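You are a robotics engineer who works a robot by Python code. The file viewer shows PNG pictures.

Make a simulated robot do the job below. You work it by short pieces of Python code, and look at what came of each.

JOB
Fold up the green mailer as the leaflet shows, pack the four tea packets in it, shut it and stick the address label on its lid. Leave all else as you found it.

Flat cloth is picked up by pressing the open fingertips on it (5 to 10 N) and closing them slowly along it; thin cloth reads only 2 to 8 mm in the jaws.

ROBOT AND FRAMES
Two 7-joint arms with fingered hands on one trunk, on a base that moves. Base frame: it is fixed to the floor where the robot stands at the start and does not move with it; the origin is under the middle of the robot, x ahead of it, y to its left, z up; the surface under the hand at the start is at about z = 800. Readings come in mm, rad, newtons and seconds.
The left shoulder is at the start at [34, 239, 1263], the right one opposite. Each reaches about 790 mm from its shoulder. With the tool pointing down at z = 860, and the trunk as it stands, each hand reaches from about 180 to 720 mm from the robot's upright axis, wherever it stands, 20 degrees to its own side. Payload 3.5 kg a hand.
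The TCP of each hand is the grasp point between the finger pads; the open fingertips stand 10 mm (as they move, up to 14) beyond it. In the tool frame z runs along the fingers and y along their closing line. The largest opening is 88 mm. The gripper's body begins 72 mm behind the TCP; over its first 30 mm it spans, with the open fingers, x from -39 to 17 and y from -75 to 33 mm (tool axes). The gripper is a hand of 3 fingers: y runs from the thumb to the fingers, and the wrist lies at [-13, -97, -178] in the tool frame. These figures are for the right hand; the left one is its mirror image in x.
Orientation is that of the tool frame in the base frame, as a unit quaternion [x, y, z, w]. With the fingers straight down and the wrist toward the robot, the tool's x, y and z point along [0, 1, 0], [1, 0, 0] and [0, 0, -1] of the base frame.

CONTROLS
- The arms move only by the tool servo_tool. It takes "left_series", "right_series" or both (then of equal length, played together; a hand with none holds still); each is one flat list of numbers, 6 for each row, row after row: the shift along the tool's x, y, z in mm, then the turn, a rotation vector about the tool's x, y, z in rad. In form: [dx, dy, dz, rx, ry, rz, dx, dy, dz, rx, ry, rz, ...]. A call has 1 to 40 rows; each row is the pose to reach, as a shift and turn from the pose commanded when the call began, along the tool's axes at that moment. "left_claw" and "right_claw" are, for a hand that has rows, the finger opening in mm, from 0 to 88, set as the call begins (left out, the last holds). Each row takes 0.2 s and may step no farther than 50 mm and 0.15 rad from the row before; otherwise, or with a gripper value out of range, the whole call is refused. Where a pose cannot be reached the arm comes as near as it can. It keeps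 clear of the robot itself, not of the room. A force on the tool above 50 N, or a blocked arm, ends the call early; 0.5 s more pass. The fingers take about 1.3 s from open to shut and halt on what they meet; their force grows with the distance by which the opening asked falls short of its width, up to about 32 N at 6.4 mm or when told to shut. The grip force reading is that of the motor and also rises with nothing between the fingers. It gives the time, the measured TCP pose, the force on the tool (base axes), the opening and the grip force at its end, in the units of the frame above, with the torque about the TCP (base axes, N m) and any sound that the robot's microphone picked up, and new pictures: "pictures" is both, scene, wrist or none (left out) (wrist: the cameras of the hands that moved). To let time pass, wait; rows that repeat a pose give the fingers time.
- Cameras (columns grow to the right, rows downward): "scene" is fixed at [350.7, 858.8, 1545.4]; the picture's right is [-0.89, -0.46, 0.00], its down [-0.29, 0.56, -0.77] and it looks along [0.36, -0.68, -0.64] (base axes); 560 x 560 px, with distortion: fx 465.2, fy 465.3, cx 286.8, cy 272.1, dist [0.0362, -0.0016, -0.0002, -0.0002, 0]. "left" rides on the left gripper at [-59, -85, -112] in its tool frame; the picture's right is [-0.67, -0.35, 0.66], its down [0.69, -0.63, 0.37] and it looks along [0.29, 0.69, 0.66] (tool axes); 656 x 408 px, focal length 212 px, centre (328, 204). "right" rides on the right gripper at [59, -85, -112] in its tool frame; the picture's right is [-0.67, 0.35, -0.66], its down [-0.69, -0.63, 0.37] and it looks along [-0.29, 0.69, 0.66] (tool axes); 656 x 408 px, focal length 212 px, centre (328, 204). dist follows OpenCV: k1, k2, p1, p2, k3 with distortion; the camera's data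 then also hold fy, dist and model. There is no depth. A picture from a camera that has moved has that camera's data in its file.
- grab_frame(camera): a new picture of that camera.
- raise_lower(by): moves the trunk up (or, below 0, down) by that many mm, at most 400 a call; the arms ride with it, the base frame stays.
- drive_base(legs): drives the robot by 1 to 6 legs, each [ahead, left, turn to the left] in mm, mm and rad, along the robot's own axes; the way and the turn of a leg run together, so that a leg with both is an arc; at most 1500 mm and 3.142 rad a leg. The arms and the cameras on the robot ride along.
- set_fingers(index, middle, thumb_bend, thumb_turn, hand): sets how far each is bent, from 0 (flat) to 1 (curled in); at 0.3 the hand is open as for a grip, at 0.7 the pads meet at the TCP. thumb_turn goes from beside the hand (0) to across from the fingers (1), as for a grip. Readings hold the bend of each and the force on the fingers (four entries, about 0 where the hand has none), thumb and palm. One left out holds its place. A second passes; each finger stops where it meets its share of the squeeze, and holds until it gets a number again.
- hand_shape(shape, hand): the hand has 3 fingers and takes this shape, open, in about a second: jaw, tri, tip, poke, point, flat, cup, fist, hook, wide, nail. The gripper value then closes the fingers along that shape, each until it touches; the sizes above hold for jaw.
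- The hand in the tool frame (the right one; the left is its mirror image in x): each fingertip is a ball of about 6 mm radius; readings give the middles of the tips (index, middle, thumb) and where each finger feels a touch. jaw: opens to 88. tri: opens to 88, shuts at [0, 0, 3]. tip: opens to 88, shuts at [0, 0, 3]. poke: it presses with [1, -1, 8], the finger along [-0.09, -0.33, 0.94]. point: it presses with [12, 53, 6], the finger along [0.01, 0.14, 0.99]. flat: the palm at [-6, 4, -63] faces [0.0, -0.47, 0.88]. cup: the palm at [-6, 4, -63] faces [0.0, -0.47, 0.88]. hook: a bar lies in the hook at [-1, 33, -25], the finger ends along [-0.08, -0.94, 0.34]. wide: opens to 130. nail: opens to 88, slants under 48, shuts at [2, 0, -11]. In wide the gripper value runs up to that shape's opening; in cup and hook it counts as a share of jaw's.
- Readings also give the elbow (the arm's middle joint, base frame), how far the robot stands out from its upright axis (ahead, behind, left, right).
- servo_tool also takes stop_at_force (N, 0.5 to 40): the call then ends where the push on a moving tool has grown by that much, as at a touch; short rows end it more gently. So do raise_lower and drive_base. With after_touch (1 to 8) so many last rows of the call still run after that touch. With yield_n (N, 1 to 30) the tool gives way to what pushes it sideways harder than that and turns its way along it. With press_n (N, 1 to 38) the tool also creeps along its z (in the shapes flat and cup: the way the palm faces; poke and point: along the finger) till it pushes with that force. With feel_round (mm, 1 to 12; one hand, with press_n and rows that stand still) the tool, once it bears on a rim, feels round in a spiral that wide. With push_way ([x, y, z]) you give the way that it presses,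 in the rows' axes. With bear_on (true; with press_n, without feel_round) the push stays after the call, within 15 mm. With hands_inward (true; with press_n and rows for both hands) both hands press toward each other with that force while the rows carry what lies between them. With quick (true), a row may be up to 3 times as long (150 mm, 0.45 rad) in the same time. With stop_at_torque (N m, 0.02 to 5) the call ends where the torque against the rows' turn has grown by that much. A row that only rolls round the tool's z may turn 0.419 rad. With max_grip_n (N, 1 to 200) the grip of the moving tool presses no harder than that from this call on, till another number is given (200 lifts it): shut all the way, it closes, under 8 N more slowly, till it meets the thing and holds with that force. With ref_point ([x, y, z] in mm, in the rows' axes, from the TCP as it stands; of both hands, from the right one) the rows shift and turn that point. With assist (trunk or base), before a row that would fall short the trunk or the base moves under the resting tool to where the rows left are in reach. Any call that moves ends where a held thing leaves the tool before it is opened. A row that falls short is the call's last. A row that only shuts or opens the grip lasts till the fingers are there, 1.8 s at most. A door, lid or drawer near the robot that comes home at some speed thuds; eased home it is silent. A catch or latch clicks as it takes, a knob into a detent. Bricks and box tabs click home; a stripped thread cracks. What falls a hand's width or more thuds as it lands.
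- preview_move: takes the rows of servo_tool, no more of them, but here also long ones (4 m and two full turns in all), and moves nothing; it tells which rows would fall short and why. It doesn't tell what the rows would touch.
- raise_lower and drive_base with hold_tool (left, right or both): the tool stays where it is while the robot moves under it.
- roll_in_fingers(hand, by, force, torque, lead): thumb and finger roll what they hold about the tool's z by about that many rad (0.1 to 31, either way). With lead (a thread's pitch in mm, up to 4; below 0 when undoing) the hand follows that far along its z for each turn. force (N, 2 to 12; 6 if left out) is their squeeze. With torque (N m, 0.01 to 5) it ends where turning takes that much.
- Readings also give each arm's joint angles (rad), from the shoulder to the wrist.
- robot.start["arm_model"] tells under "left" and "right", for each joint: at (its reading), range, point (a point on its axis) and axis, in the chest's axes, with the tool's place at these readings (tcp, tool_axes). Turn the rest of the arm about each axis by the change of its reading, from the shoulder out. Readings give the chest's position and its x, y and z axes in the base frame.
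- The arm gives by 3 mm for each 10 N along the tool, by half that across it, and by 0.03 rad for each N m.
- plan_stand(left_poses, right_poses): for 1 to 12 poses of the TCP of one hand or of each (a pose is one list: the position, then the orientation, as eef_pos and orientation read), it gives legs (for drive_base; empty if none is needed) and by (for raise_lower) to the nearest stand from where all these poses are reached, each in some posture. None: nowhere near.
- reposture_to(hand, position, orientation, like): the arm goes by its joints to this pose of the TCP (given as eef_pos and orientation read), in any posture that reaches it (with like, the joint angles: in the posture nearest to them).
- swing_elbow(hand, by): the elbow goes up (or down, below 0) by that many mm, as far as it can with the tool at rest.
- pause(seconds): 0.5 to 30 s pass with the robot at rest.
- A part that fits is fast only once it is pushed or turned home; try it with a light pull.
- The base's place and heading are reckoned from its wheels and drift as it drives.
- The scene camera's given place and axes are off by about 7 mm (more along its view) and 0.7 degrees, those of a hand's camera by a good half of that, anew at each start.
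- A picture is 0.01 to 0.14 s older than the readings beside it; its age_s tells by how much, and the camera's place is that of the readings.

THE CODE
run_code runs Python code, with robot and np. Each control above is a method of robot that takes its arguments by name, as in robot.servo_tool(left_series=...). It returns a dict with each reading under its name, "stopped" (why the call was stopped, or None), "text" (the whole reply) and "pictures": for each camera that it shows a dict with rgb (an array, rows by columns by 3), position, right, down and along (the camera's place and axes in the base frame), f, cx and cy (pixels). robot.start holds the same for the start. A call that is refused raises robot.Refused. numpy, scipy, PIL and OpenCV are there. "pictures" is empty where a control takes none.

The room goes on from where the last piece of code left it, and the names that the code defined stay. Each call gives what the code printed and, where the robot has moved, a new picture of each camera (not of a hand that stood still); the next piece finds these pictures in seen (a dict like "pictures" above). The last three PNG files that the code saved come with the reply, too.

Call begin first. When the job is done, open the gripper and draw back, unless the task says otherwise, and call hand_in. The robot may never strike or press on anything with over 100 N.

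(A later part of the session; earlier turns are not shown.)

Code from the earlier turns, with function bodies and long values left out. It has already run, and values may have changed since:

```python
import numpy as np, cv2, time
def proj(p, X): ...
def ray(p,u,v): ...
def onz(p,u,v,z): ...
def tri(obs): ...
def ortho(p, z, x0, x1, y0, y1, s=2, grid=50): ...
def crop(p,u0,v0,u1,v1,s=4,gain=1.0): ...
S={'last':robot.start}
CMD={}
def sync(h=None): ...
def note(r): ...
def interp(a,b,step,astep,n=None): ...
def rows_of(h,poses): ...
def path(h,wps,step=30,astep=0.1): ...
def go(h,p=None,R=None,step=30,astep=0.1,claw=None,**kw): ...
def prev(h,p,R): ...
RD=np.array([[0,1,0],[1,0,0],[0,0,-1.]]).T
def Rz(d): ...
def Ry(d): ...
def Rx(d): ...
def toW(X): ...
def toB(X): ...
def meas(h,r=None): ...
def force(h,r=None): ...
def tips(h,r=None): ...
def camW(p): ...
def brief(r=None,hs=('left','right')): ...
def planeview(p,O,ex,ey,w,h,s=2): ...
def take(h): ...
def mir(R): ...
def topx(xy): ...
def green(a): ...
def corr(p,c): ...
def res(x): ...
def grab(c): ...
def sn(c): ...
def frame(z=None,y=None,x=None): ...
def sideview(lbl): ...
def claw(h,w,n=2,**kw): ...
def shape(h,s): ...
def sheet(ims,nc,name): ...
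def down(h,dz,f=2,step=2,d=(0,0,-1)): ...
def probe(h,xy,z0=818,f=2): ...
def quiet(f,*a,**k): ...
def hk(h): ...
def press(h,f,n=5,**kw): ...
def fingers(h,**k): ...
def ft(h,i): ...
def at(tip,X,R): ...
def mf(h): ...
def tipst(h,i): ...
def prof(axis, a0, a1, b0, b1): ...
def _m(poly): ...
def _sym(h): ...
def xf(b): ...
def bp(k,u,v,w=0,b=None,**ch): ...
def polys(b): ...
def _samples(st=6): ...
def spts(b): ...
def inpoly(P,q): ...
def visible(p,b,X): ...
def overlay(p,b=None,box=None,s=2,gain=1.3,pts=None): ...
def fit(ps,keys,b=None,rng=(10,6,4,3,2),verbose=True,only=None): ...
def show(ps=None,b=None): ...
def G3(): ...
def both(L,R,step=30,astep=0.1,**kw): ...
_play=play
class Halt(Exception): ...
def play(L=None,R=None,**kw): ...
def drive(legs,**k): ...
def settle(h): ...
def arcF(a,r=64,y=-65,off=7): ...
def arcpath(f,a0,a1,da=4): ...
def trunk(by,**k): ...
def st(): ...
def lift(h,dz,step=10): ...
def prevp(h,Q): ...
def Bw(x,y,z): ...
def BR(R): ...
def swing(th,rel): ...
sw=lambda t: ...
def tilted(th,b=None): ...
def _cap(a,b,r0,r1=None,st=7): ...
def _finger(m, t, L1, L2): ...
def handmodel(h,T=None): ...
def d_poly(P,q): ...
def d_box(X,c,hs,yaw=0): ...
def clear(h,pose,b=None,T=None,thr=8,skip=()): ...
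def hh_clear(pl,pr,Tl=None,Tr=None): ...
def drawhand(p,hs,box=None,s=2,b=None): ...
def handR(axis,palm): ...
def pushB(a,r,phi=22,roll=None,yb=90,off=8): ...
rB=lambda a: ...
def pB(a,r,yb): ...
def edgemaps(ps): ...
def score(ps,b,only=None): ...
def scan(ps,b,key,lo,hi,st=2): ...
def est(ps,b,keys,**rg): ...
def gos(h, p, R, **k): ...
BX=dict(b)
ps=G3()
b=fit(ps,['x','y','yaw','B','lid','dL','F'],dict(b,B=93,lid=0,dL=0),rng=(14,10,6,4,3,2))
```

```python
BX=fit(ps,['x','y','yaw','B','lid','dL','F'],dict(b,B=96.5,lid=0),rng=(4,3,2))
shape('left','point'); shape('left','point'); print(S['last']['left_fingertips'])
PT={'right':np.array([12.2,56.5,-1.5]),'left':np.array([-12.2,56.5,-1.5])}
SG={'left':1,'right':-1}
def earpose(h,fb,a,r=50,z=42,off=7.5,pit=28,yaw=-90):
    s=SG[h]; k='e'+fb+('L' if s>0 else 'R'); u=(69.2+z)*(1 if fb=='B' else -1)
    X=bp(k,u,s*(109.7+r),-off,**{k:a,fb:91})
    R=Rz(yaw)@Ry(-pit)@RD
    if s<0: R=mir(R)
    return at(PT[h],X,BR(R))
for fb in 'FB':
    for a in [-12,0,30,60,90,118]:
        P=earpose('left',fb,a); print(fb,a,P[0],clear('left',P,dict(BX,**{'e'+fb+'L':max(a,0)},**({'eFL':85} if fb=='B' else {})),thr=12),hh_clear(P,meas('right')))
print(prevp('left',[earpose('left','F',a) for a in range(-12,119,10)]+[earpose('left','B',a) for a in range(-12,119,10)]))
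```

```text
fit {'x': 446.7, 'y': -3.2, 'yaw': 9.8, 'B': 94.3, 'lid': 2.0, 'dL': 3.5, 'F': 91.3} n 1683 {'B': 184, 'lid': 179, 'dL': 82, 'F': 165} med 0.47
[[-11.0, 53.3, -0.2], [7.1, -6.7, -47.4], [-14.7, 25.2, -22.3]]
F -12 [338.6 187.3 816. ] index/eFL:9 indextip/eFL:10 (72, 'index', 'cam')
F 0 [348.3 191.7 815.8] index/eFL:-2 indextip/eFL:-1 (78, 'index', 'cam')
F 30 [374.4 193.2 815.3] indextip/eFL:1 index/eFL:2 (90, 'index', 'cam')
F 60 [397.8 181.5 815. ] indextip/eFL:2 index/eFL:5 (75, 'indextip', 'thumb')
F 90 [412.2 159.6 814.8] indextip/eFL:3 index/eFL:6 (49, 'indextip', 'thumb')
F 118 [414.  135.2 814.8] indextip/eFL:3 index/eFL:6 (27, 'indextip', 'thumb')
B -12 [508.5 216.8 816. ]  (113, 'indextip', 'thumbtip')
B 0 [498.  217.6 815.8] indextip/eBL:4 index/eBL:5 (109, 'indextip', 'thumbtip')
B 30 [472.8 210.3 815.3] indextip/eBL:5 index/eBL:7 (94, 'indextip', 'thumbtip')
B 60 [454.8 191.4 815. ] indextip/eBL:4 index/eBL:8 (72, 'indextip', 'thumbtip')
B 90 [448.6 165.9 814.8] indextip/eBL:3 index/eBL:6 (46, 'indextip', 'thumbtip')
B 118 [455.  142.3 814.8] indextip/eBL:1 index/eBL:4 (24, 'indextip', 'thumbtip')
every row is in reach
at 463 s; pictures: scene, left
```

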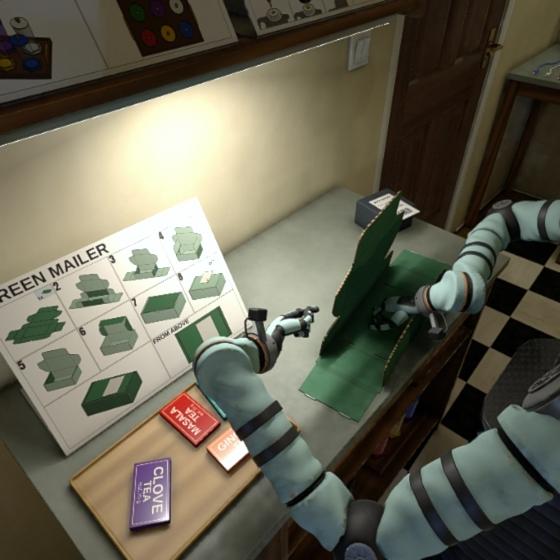

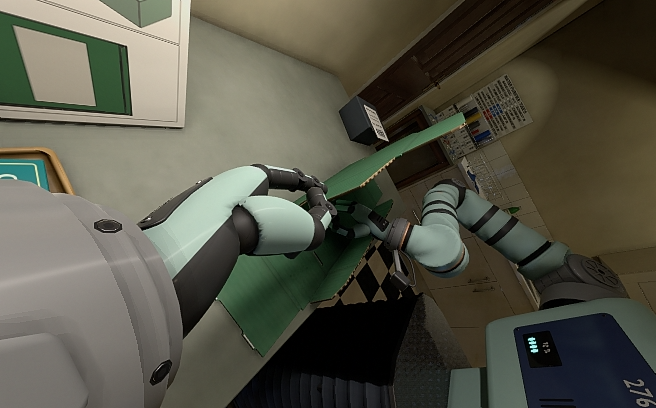

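```python
PT={'right':np.array([11.5,54.5,-0.8]),'left':np.array([-11.5,54.5,-0.8])}
def Bv(x,y,z): return Rz(BX['yaw'])@np.array([x,y,z],float)
P=earpose('left','B',-14)
go('left',P[0]+Bv(0,50,50),P[1]); settle('left'); st(); go('left',P[0]+Bv(0,30,0),None,step=15); go('left',*P,step=10)
for a0,a1 in [(-14,30),(30,60),(60,90),(90,118)]:
    play(L=arcpath(lambda a:earpose('left','B',a),a0,a1,7)); print(a1,mf('left'),S['last']['left_finger forces'],toW(S['last']['left_elbow']))
ps=G3(); b=est(ps,dict(BX,eBL=112),['x','y','yaw','B','lid','F','eBL'],eBL=(90,130))
play(L=arcpath(lambda a:earpose('left','B',a),118,62,8)); go('left',CMD['left'][0]+Bv(0,60,20),None,step=15)
ps=G3(); b=est(ps,dict(b,eBL=80),['x','y','yaw','B','lid','F','eBL'],eBL=(60,110)); show(ps[:2],b)
```

```text
chest [  25.8    2.3 1104.5] up [19.5  0.1 98.1] travel [-183.0, 271.0] elbows [234.9 349.3 866.3] [ 342.8 -301.5  960.3]
30 [5.2 4.1 1.6] [6.8, 0.1, 0.0, 0.0, 0.1, 0.0] [195.7 309.1 829.1]
60 [ 9.5 12.2  4.5] [14.5, 0.0, 0.0, 0.1, 0.1, 0.0] [177.7 303.5 821.6]
  stopped: stopped in row 5 (right hand): the held thing left the tool; the commanded pose is now the measured one
t 476.4 stop=stopped in row 5 (right hand): the held thing left the tool; the commanded pose is now the measured one
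  left p=[449.3 163.4 821.6] F=[ 6.1 -1.4  2.8] w=0.0 g=0.1 ff=[5.4 0.  0.  0.  0.  0. ]
  right p=[423.9  10.5 792.1] F=[-5.4 -1.  12.8] w=34.3 g=7.0 ff=[5.8 7.8 0.1 0.  0.  0. ]
  stopped in row 5 (right hand): the held thing left the tool; the commanded pose is now the measured one
Traceback (most recent call last):
  File "code55", line 7, in <module>
    play(L=arcpath(lambda a:earpose('left','B',a),a0,a1,7)); print(a1,mf('left'),S['last']['left_finger forces'],toW(S['last']['left_elbow']))
    ~~~~^^^^^^^^^^^^^^^^^^^^^^^^^^^^^^^^^^^^^^^^^^^^^^^^^^^
  File "code30", line 6, in play
    if r['stopped'] and 'stop_at_force' not in kw and 'stop_at_torque' not in kw: brief(); raise Halt(r['stopped'])
                                                                                           ^^^^^^^^^^^^^^^^^^^^^^^^
Halt: stopped in row 5 (right hand): the held thing left the tool; the commanded pose is now the measured one
at 476 s; pictures: scene, left
```

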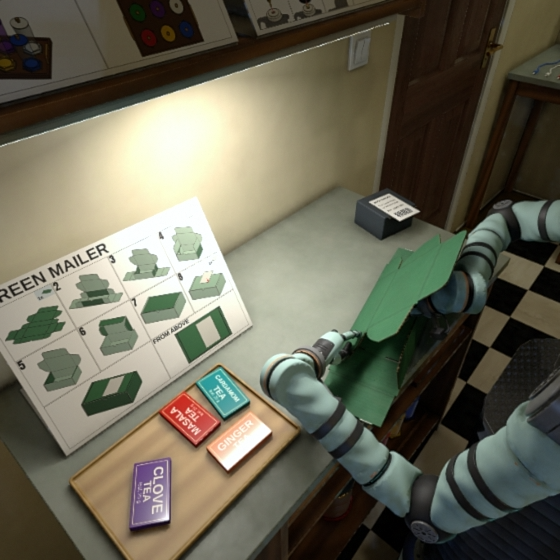

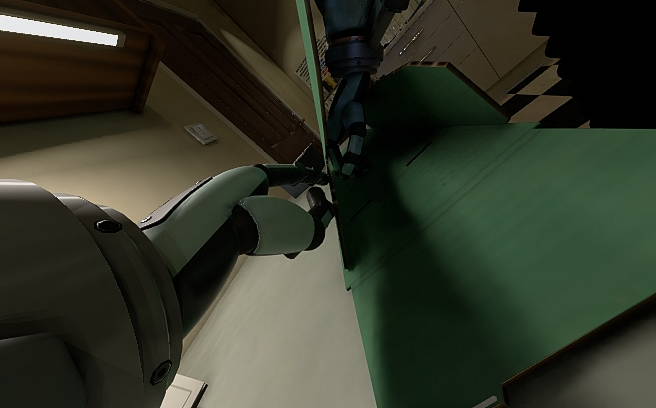

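```python
pj=G3()
sync('left'); gos('left',CMD['left'][0]+Bv(15,25,5),None,step=5); gos('left',CMD['left'][0]+Bv(40,30,30),None,step=8); go('left',CMD['left'][0]+Bv(0,20,70),None)
brief()
ps=G3(); b=dict(BX,x=438,yaw=14)
b=fit(ps,['x','y','yaw'],b,rng=(20,14,10,6,4,3),only=['floor','SL','IL','SR','IR','F','eFL'])
b=fit(ps,['x','y','yaw','B','lid','F','eBL'],b,rng=(14,10,6,4,3,2)); show(ps[:2],b); crop(pj[1],240,80,480,320,4,2).save('c.png')
```

```text
t 481.2 stop=None
  left p=[490.7 247.8 928.8] F=[ 0.7  0.3 -0.3] w=0.0 g=0.0 ff=[0. 0. 0. 0. 0. 0.]
  right p=[424.   10.9 793.3] F=[-2.7 -2.8 13.3] w=34.5 g=6.1 ff=[5.7 7.1 0.  0.1 0.1 0. ]
fit {'x': 436.2, 'y': -8.4, 'yaw': 15.2} n 878 {} med 0.54
fit {'x': 436.0, 'y': -7.7, 'yaw': 15.3, 'B': 96.3, 'lid': 1.9, 'F': 100.5, 'eBL': 5.2} n 1774 {'B': 204, 'lid': 203, 'F': 160, 'eBL': 81} med 0.49
at 481 s; pictures: scene, left, a.png, b.png, c.png
```

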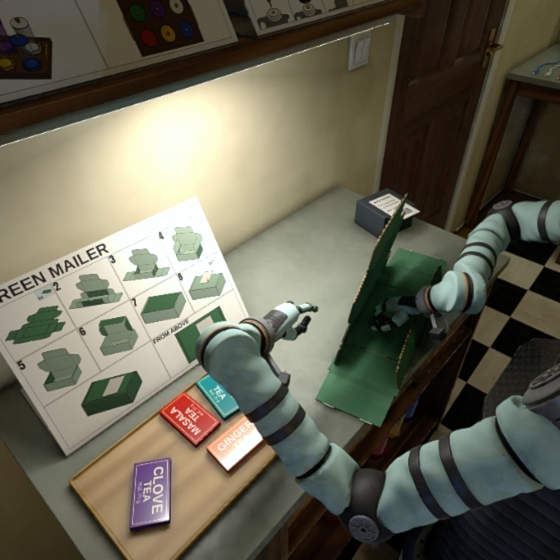

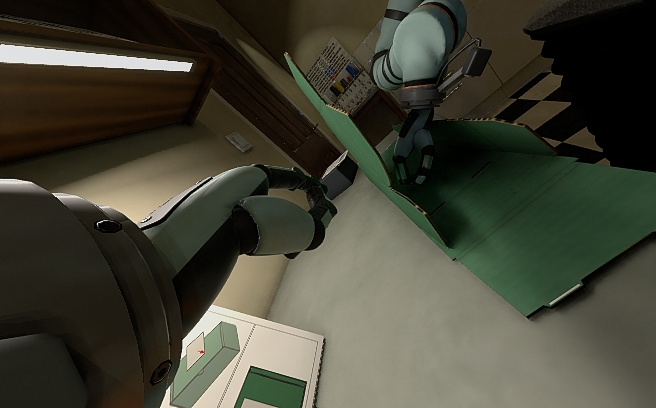

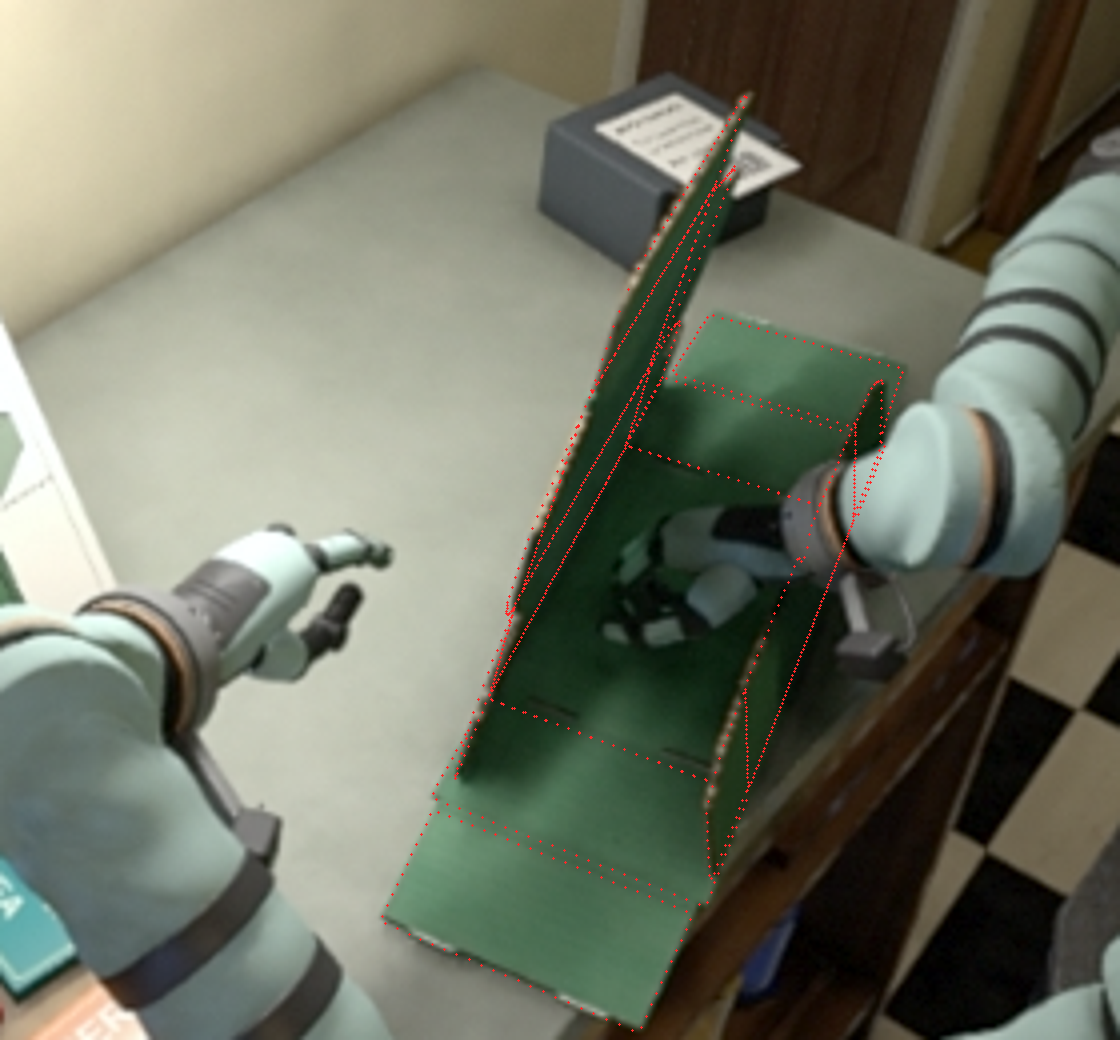

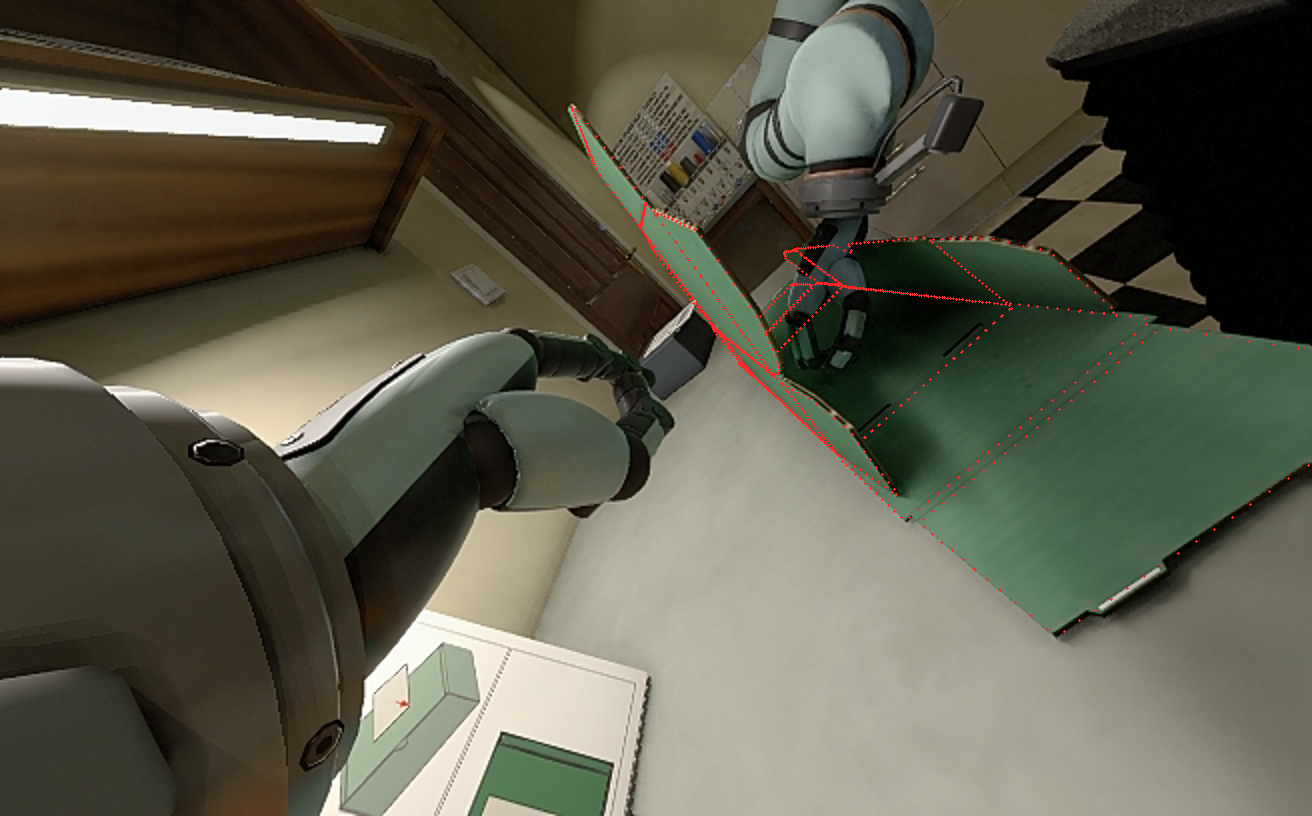

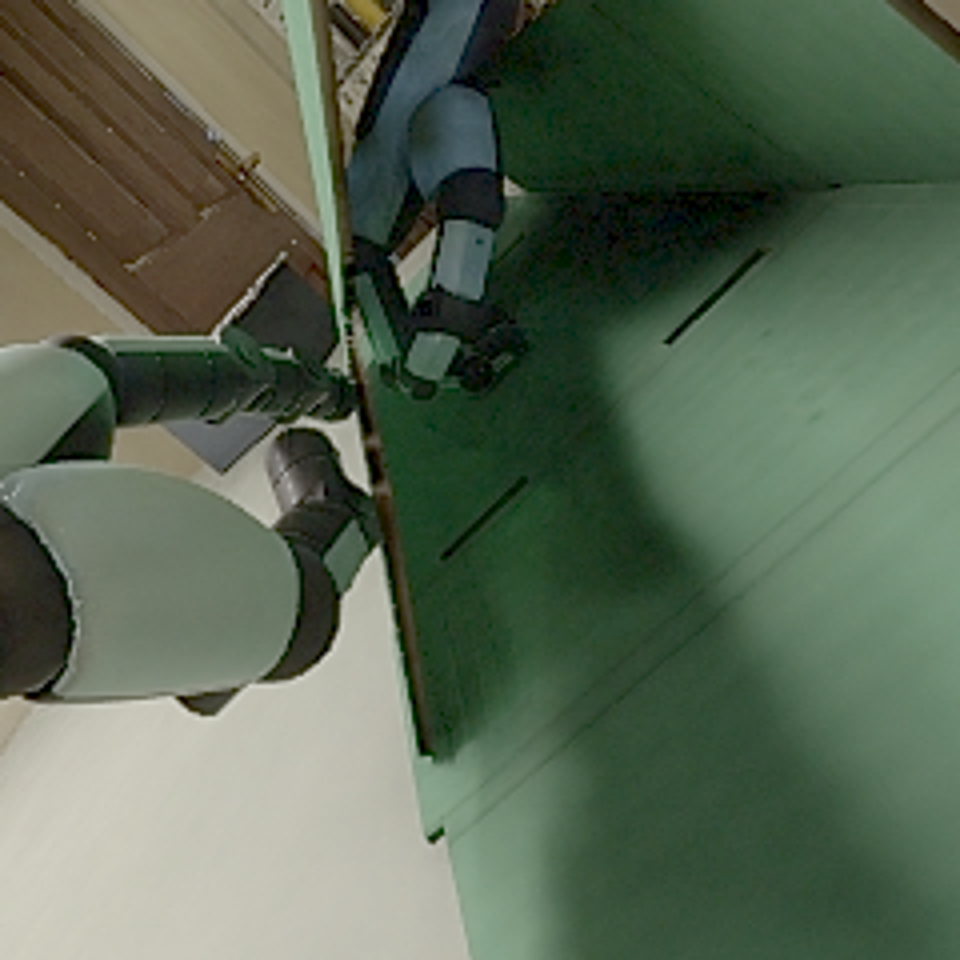

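```python
BX=dict(b)
lift('right',25,5); go('right',CMD['right'][0]+Bv(-5,0,60),None,step=12); go('right',CMD['right'][0]+Bv(-40,-60,60),None)
shape('right','jaw'); claw('right',88)
drive([[-45,0,0]])
go('right',Bw(-70,-130,170),BR(Rz(30)@RD))
ps=G3(); BX=est(ps,dict(BX),['x','y','yaw','B','lid','F','eBL','eBR','eFL','eFR'],F=(84,104)); show(ps)
```

```text
!! right off by 8.8 mm 0.012 rad
base [-50.4   1.3   0. ] 0.34580154708551447 None
fit {'x': 435.0, 'y': -7.4, 'yaw': 14.8, 'B': 98.6, 'lid': -1.7, 'F': 95.2, 'eBL': 4.6, 'eBR': -1.8, 'eFL': -1.5, 'eFR': 0.0} n 2687 {'B': 270, 'lid': 294, 'F': 274, 'eBL': 106, 'eBR': 117, 'eFL': 111, 'eFR': 101} med 0.46
at 491 s; pictures: scene, right, left, a.png, b.png, c.png
```

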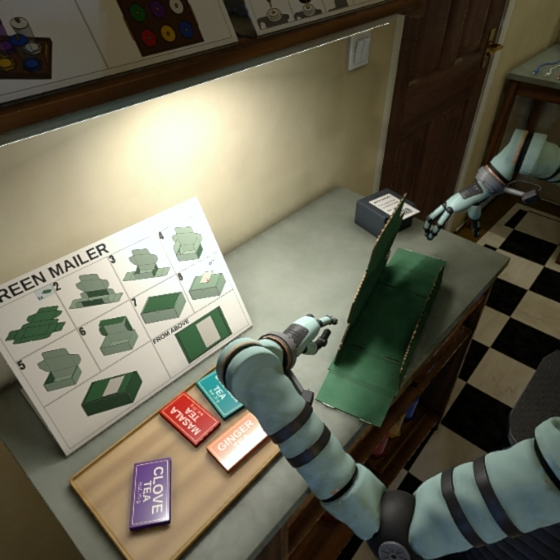

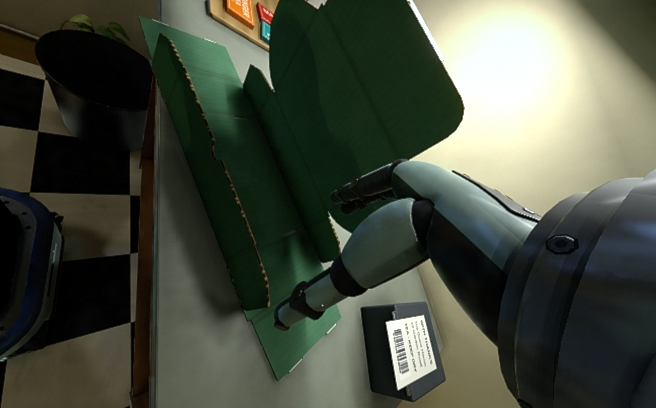

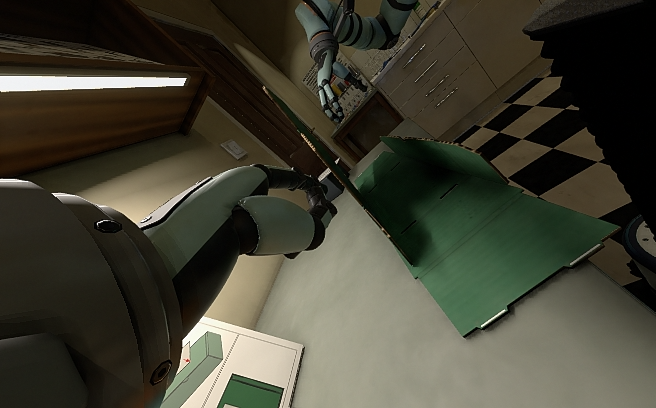

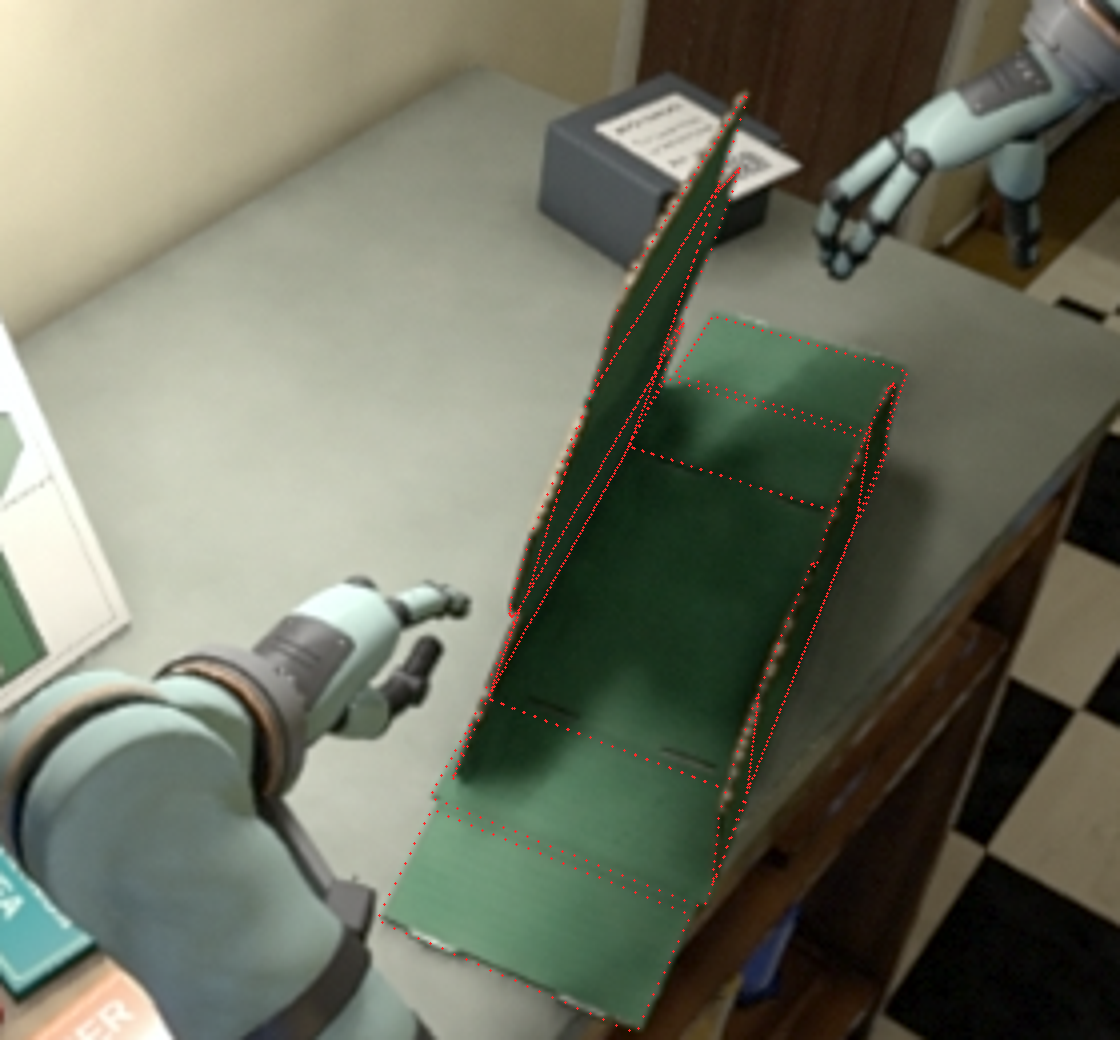

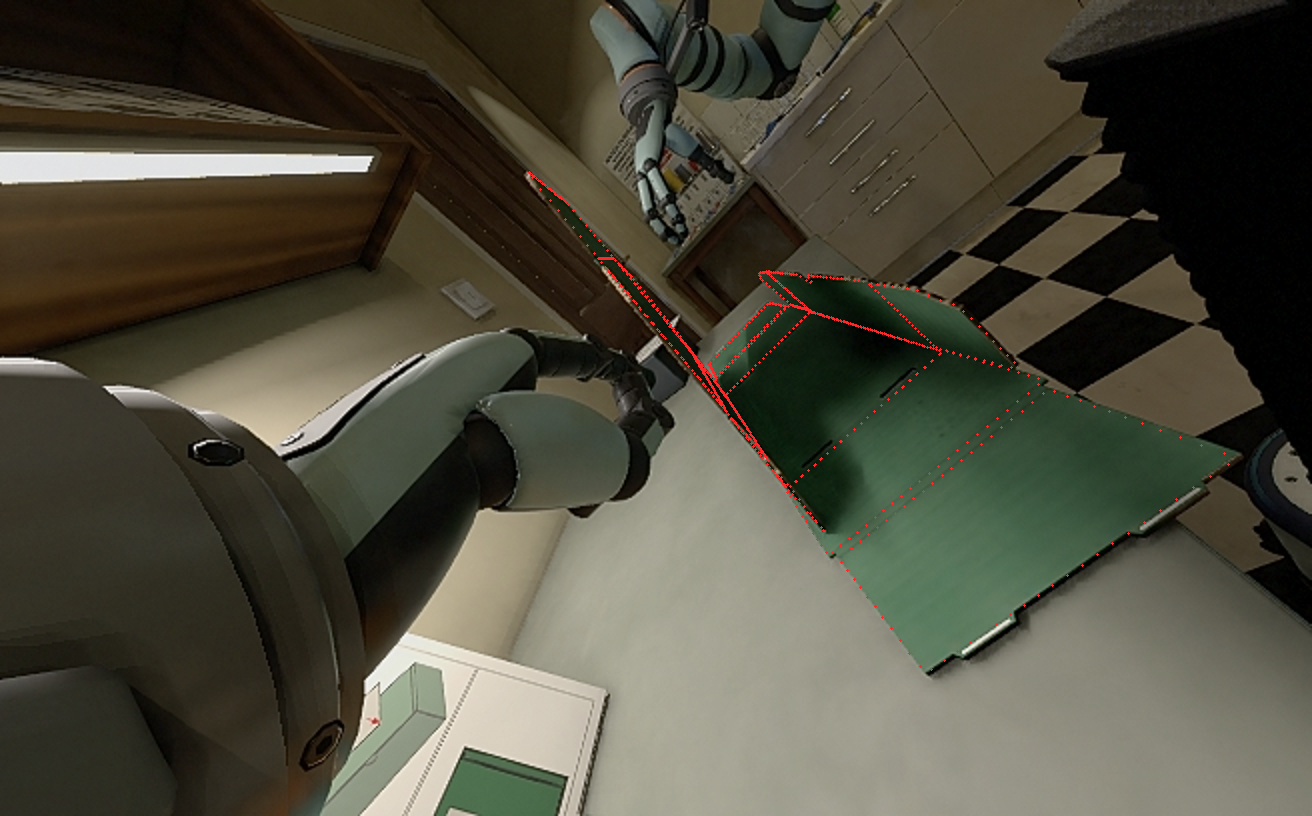

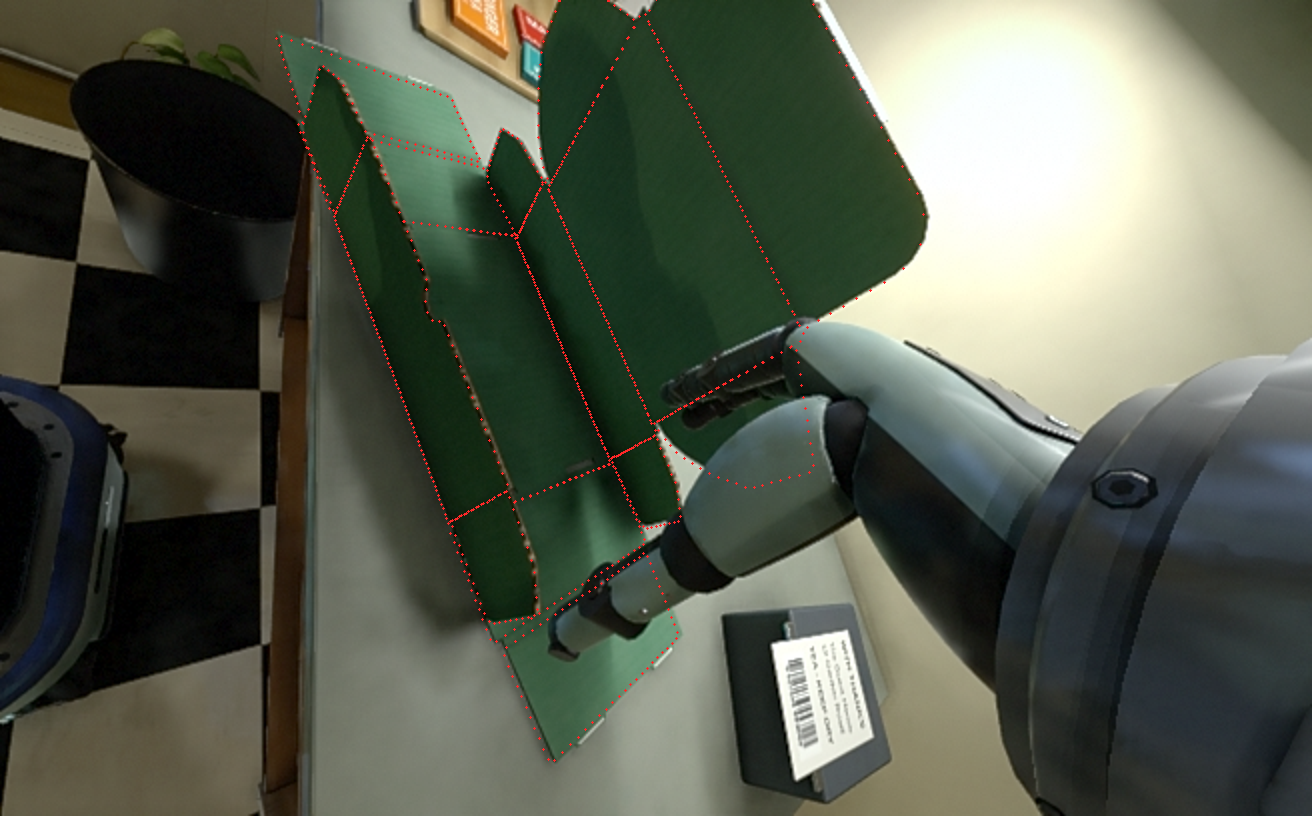

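```python
def holdpose(h,xb=-18,yb=0,yaw=80,z=8.2):
    R=Rz(-yaw)@RD
    if h=='right': R=mir(R)
    return at(np.array([0,0,2.]),Bw(xb,yb,z),BR(R))
P=holdpose('right'); print(clear('right',P,thr=15,skip=('floor','table')),'|',clear('right',(P[0]+[0,0,60],P[1]),thr=15),'|',clear('right',(P[0]+Bv(-15,0,110),P[1]),thr=15))
print(prevp('right',[(P[0]+Bv(-15,0,110),P[1]),P]))
def ep(h,fb,a): return earpose(h,fb,a,r=np.interp(a,[40,90],[57,52]),z=np.interp(a,[40,90],[15,26]),pit=12)
for fb in 'BF':
    for a in [-14,0,30,60,90,118]:
        Q=ep('left',fb,a); print(fb,a,clear('left',Q,dict(BX,**{'e'+fb+'L':max(a,0),fb:98 if a<20 else 92},**({'eBL':85,'B':92} if fb=='F' else {})),thr=12),hh_clear(Q,P))
print(prevp('left',[ep('left','B',a) for a in range(-12,119,10)]+[ep('left','F',a) for a in range(-12,119,10)]))
```

```text
|  | 
every row is in reach
B -14 indextip/table:10 (132, 'indextip', 'middle')
B 0 indextip/eBL:2 index/eBL:4 indextip/SL:8 indextip/table:10 (127, 'indextip', 'middle')
B 30 indextip/eBL:2 index/eBL:3 indextip/SL:7 indextip/table:9 (110, 'indextip', 'middle')
B 60 indextip/eBL:2 index/eBL:4 indextip/SL:11 (85, 'indextip', 'middle')
B 90 indextip/eBL:2 index/eBL:4 (57, 'indextip', 'middle')
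B 118 indextip/eBL:2 index/eBL:3 palm/dL:11 (34, 'indextip', 'middle')
F -14  (127, 'indextip', 'indextip')
F 0 indextip/eFL:2 index/eFL:3 indextip/SL:8 (123, 'indextip', 'indextip')
F 30 indextip/eFL:2 index/eFL:2 indextip/SL:7 indextip/table:9 (109, 'indextip', 'indextip')
F 60 indextip/eFL:2 index/eFL:3 indextip/SL:11 (85, 'indextip', 'middle')
F 90 indextip/eFL:2 index/eFL:4 (58, 'indextip', 'middle')
F 118 indextip/eFL:2 middle/eBL:3 index/eFL:3 (35, 'indextip', 'index')
every row is in reach
at 491 s; pictures: scene
```

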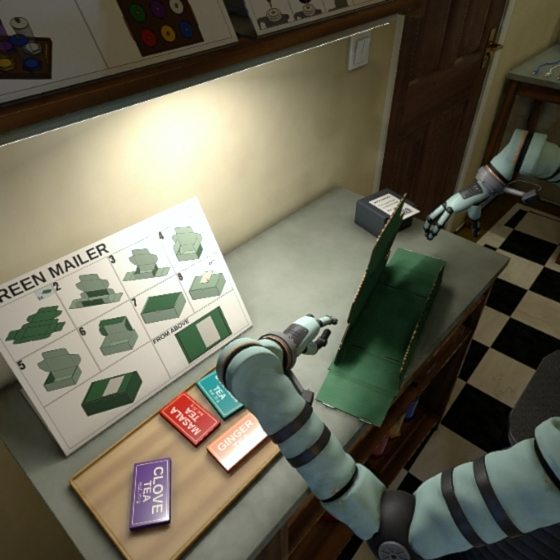

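```python
def seat(h,P,f=18,up=110):
    go(h,P[0]+Bv(-15,0,up),P[1]); settle(h); go(h,P[0]+[0,0,50],None,step=15); go(h,P[0]+[0,0,8],None,step=12); quiet(down,h,14,2,1); press(h,f,7); print('seated',meas(h)[0],S['last'][h+'_finger forces'])
def guarded(h,f,angs,fmax=4.5,da=6,verbose=True):
    # step along f(a); stop when the force exceeds fmax
    prev_=angs[0]
    for a in angs[1:]:
        Q=arcpath(f,prev_,a,da)[1:]
        for i in range(4):
            r=_play(**{hk(h):Q})
            if not r['stopped']: break
            if 'held thing' not in r['stopped']: raise Halt(r['stopped'])
            Q=path(h,[f(a)],5)
        F=mf(h); prev_=a
        if verbose: print(' ',a,F,S['last'][h+'_finger forces'],'elb z %.0f'%S['last'][h+'_elbow'][2])
        if np.linalg.norm(F)>fmax: print('  FORCE LIMIT at',a); return a
    return None
seat('right',P)
Q=ep('left','B',-16)
go('left',Q[0]+Bv(5,40,50),Q[1]); settle('left'); go('left',Q[0]+Bv(5,25,0),None,step=15); go('left',*Q,step=10)
res_=guarded('left',lambda a:ep('left','B',a),[-16,0,10,20,30,45,60,75,90])
ps=G3(); b=est(ps,dict(BX,eBL=80,B=92),['x','y','yaw','B','lid','F','eBL'],eBL=(0,100)); show(ps,b)
```

```text
seated [415.8 -13.4 811.3] [0.0, 16.6, 0.0, 0.1, 1.6, 0.0]
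  0 [ 0.  -0.2 -0.1] [0.0, 0.1, 0.0, 0.0, 0.1, 0.0] elb z 852
  10 [ 0.3  0.1 -0.3] [0.1, 0.1, 0.0, 0.0, 0.0, 0.1] elb z 849
  20 [ 0.9  1.  -0.2] [1.4, 0.1, 0.0, 0.1, 0.1, 0.0] elb z 846
  30 [1.6 0.9 0.8] [2.0, 0.0, 0.1, 0.0, 0.0, 0.0] elb z 842
  45 [ 0.8  0.8 -0.6] [1.0, 0.0, 0.0, 0.0, 0.0, 0.0] elb z 839
  60 [ 0.1  0.8 -0.3] [1.1, 0.1, 0.0, 0.0, 0.0, 0.0] elb z 831
  75 [ 0.2  0.7 -0.5] [0.7, 0.1, 0.0, 0.0, 0.0, 0.0] elb z 833
  90 [-0.1  0.8 -0.1] [0.9, 0.0, 0.0, 0.1, 0.0, 0.1] elb z 832
fit {'x': 435.8, 'y': -7.4, 'yaw': 15.0, 'B': 92.5, 'lid': -2.2, 'F': 95.0, 'eBL': 87.0} n 1828 {'B': 129, 'lid': 178, 'F': 247, 'eBL': 79} med 0.49
at 517 s; pictures: scene, right, left, a.png, b.png, c.png
```

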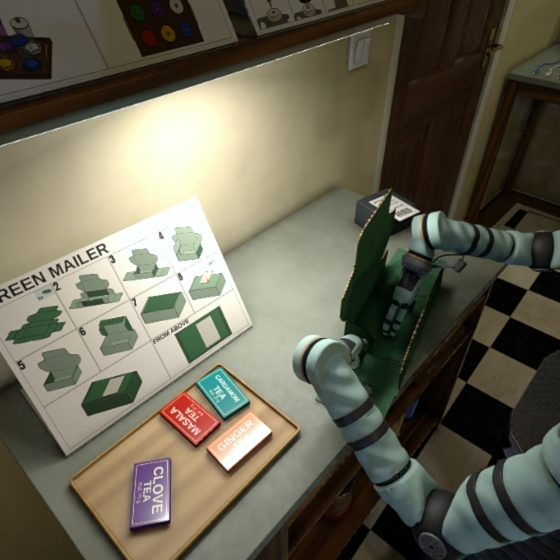

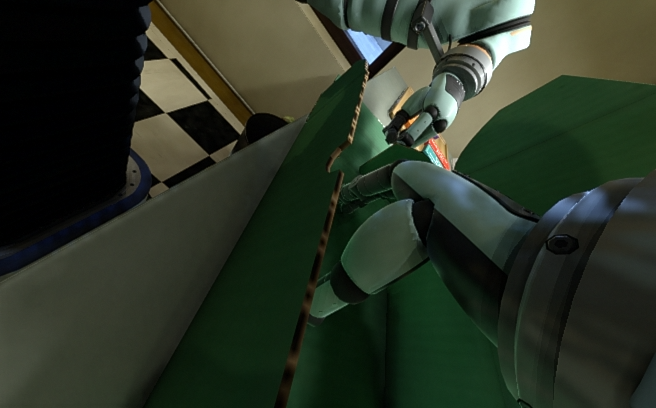

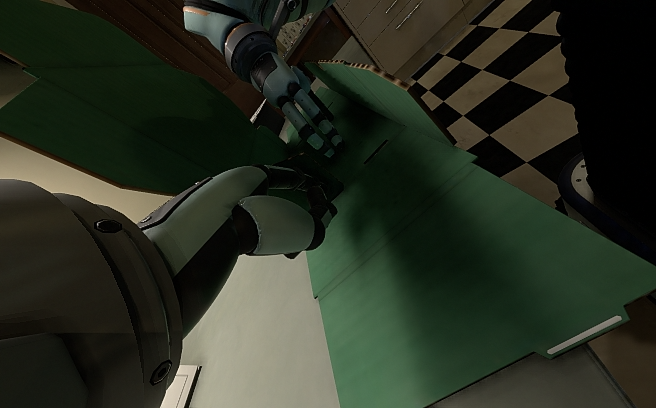

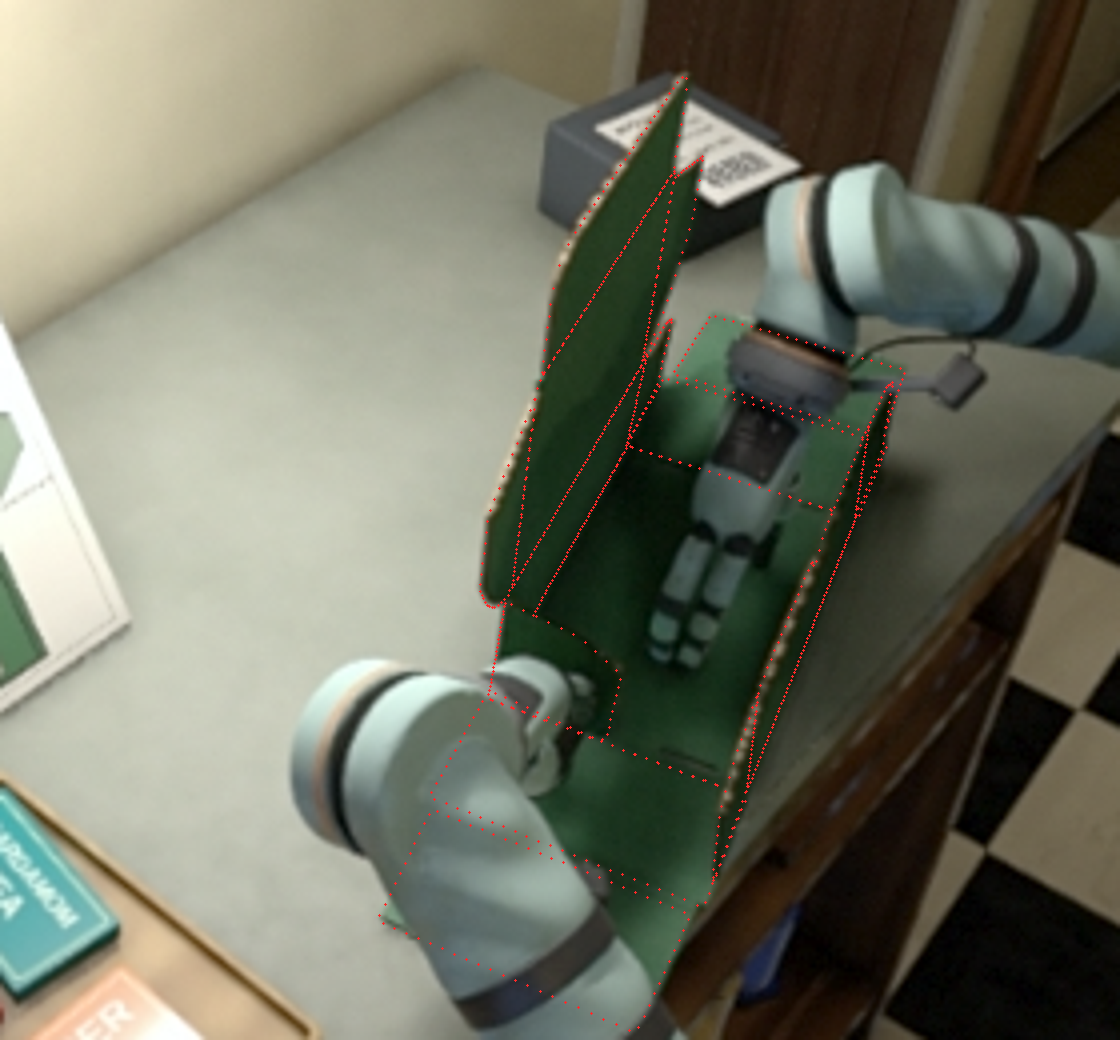

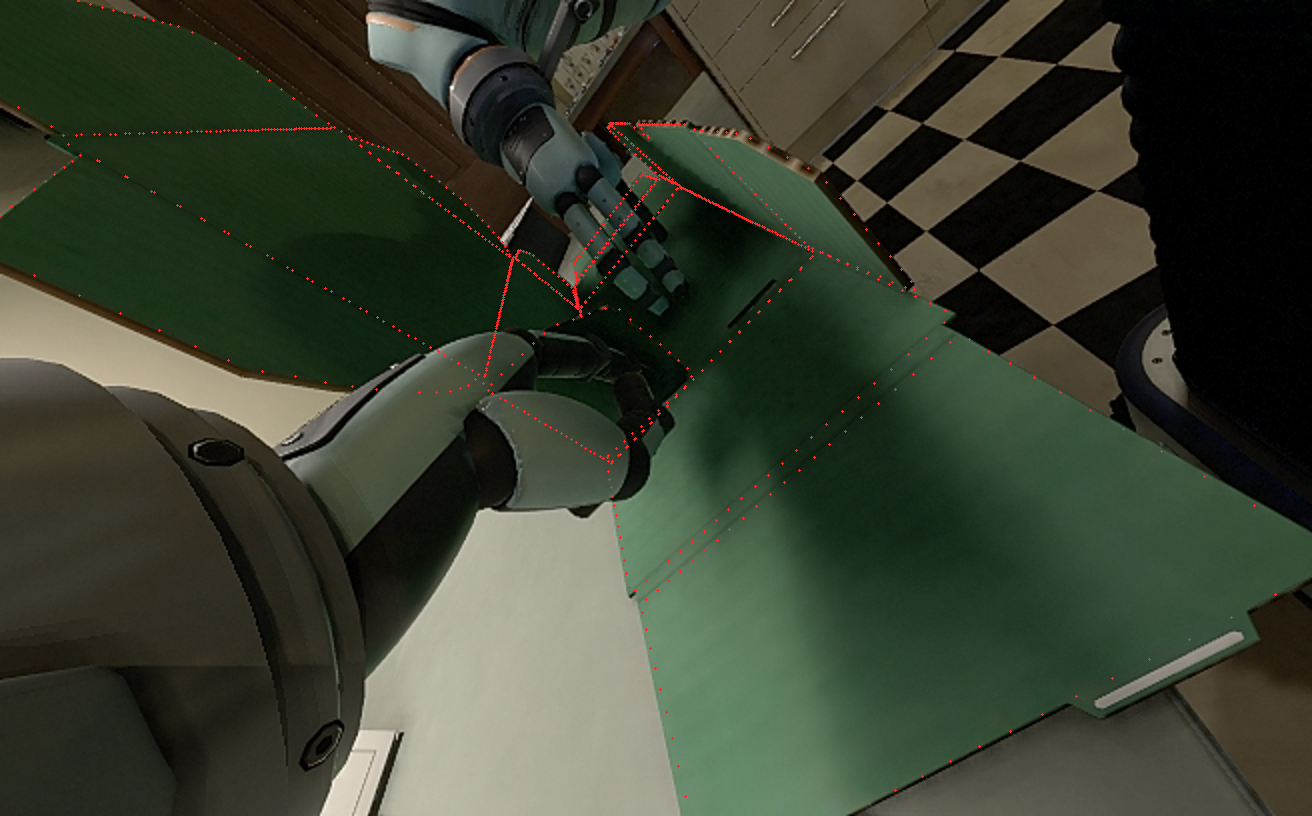

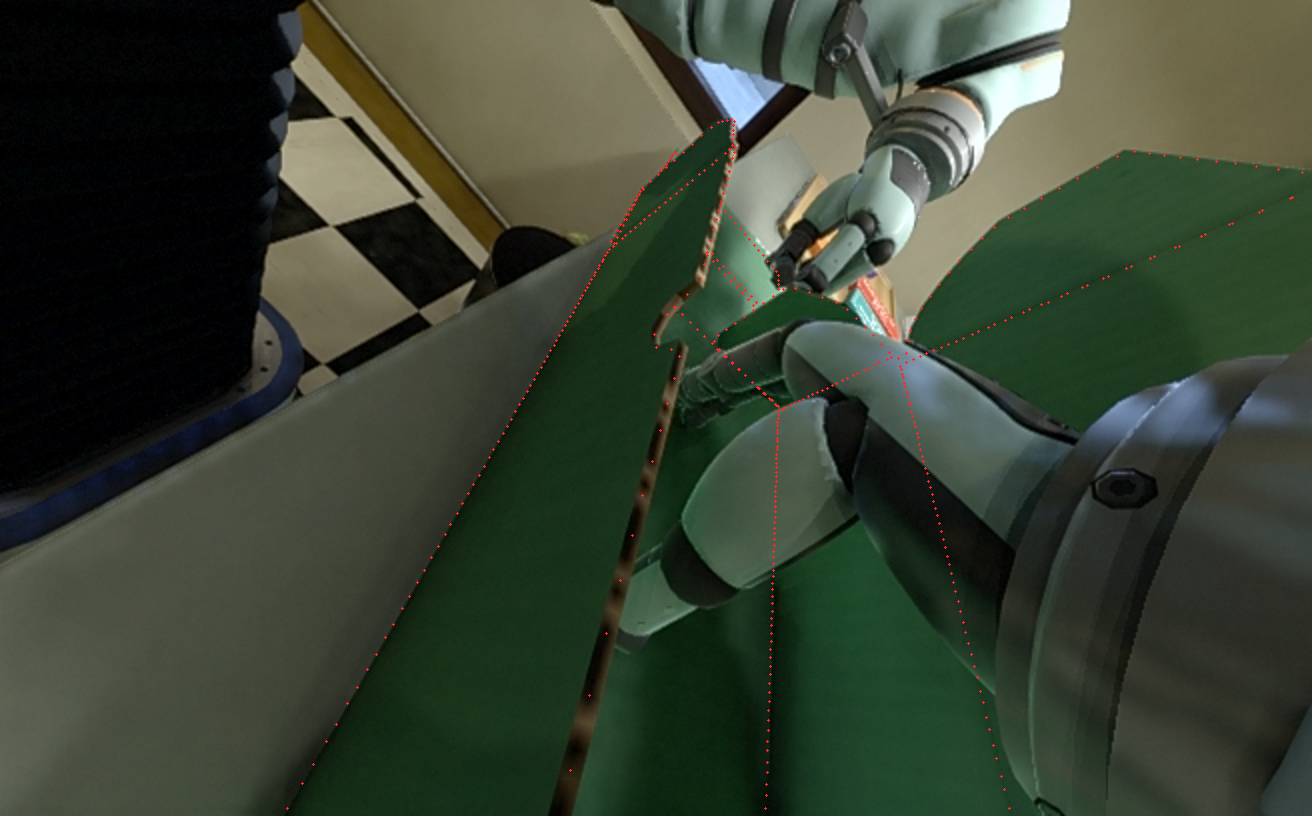

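```python
res_=guarded('left',lambda a:ep('left','B',a),[90,104,117])
ps=G3(); b=est(ps,dict(b,eBL=112),['x','y','yaw','B','lid','F','eBL'],eBL=(90,130))
play(L=arcpath(lambda a:ep('left','B',a),117,62,8)); go('left',CMD['left'][0]+Bv(0,70,40),None,step=15)
ps=G3(); b=est(ps,dict(b,eBL=80),['x','y','yaw','B','lid','F','eBL'],eBL=(50,120)); show(ps[:2],b)
```

```text
104 [-0.2  0.6 -0.2] [0.9, 0.1, 0.0, 0.0, 0.0, 0.0] elb z 830
  117 [-0.3  0.9 -0.2] [0.8, 0.0, 0.1, 0.1, 0.0, 0.0] elb z 831
fit {'x': 435.7, 'y': -7.1, 'yaw': 14.9, 'B': 92.9, 'lid': -2.6, 'F': 94.6, 'eBL': 129.2} n 1787 {'B': 124, 'lid': 184, 'F': 255, 'eBL': 75} med 0.47
fit {'x': 435.3, 'y': -7.2, 'yaw': 14.9, 'B': 91.3, 'lid': -1.1, 'F': 96.0, 'eBL': 85.9} n 1941 {'B': 142, 'lid': 195, 'F': 247, 'eBL': 103} med 0.50
at 527 s; pictures: scene, left, a.png, b.png
```

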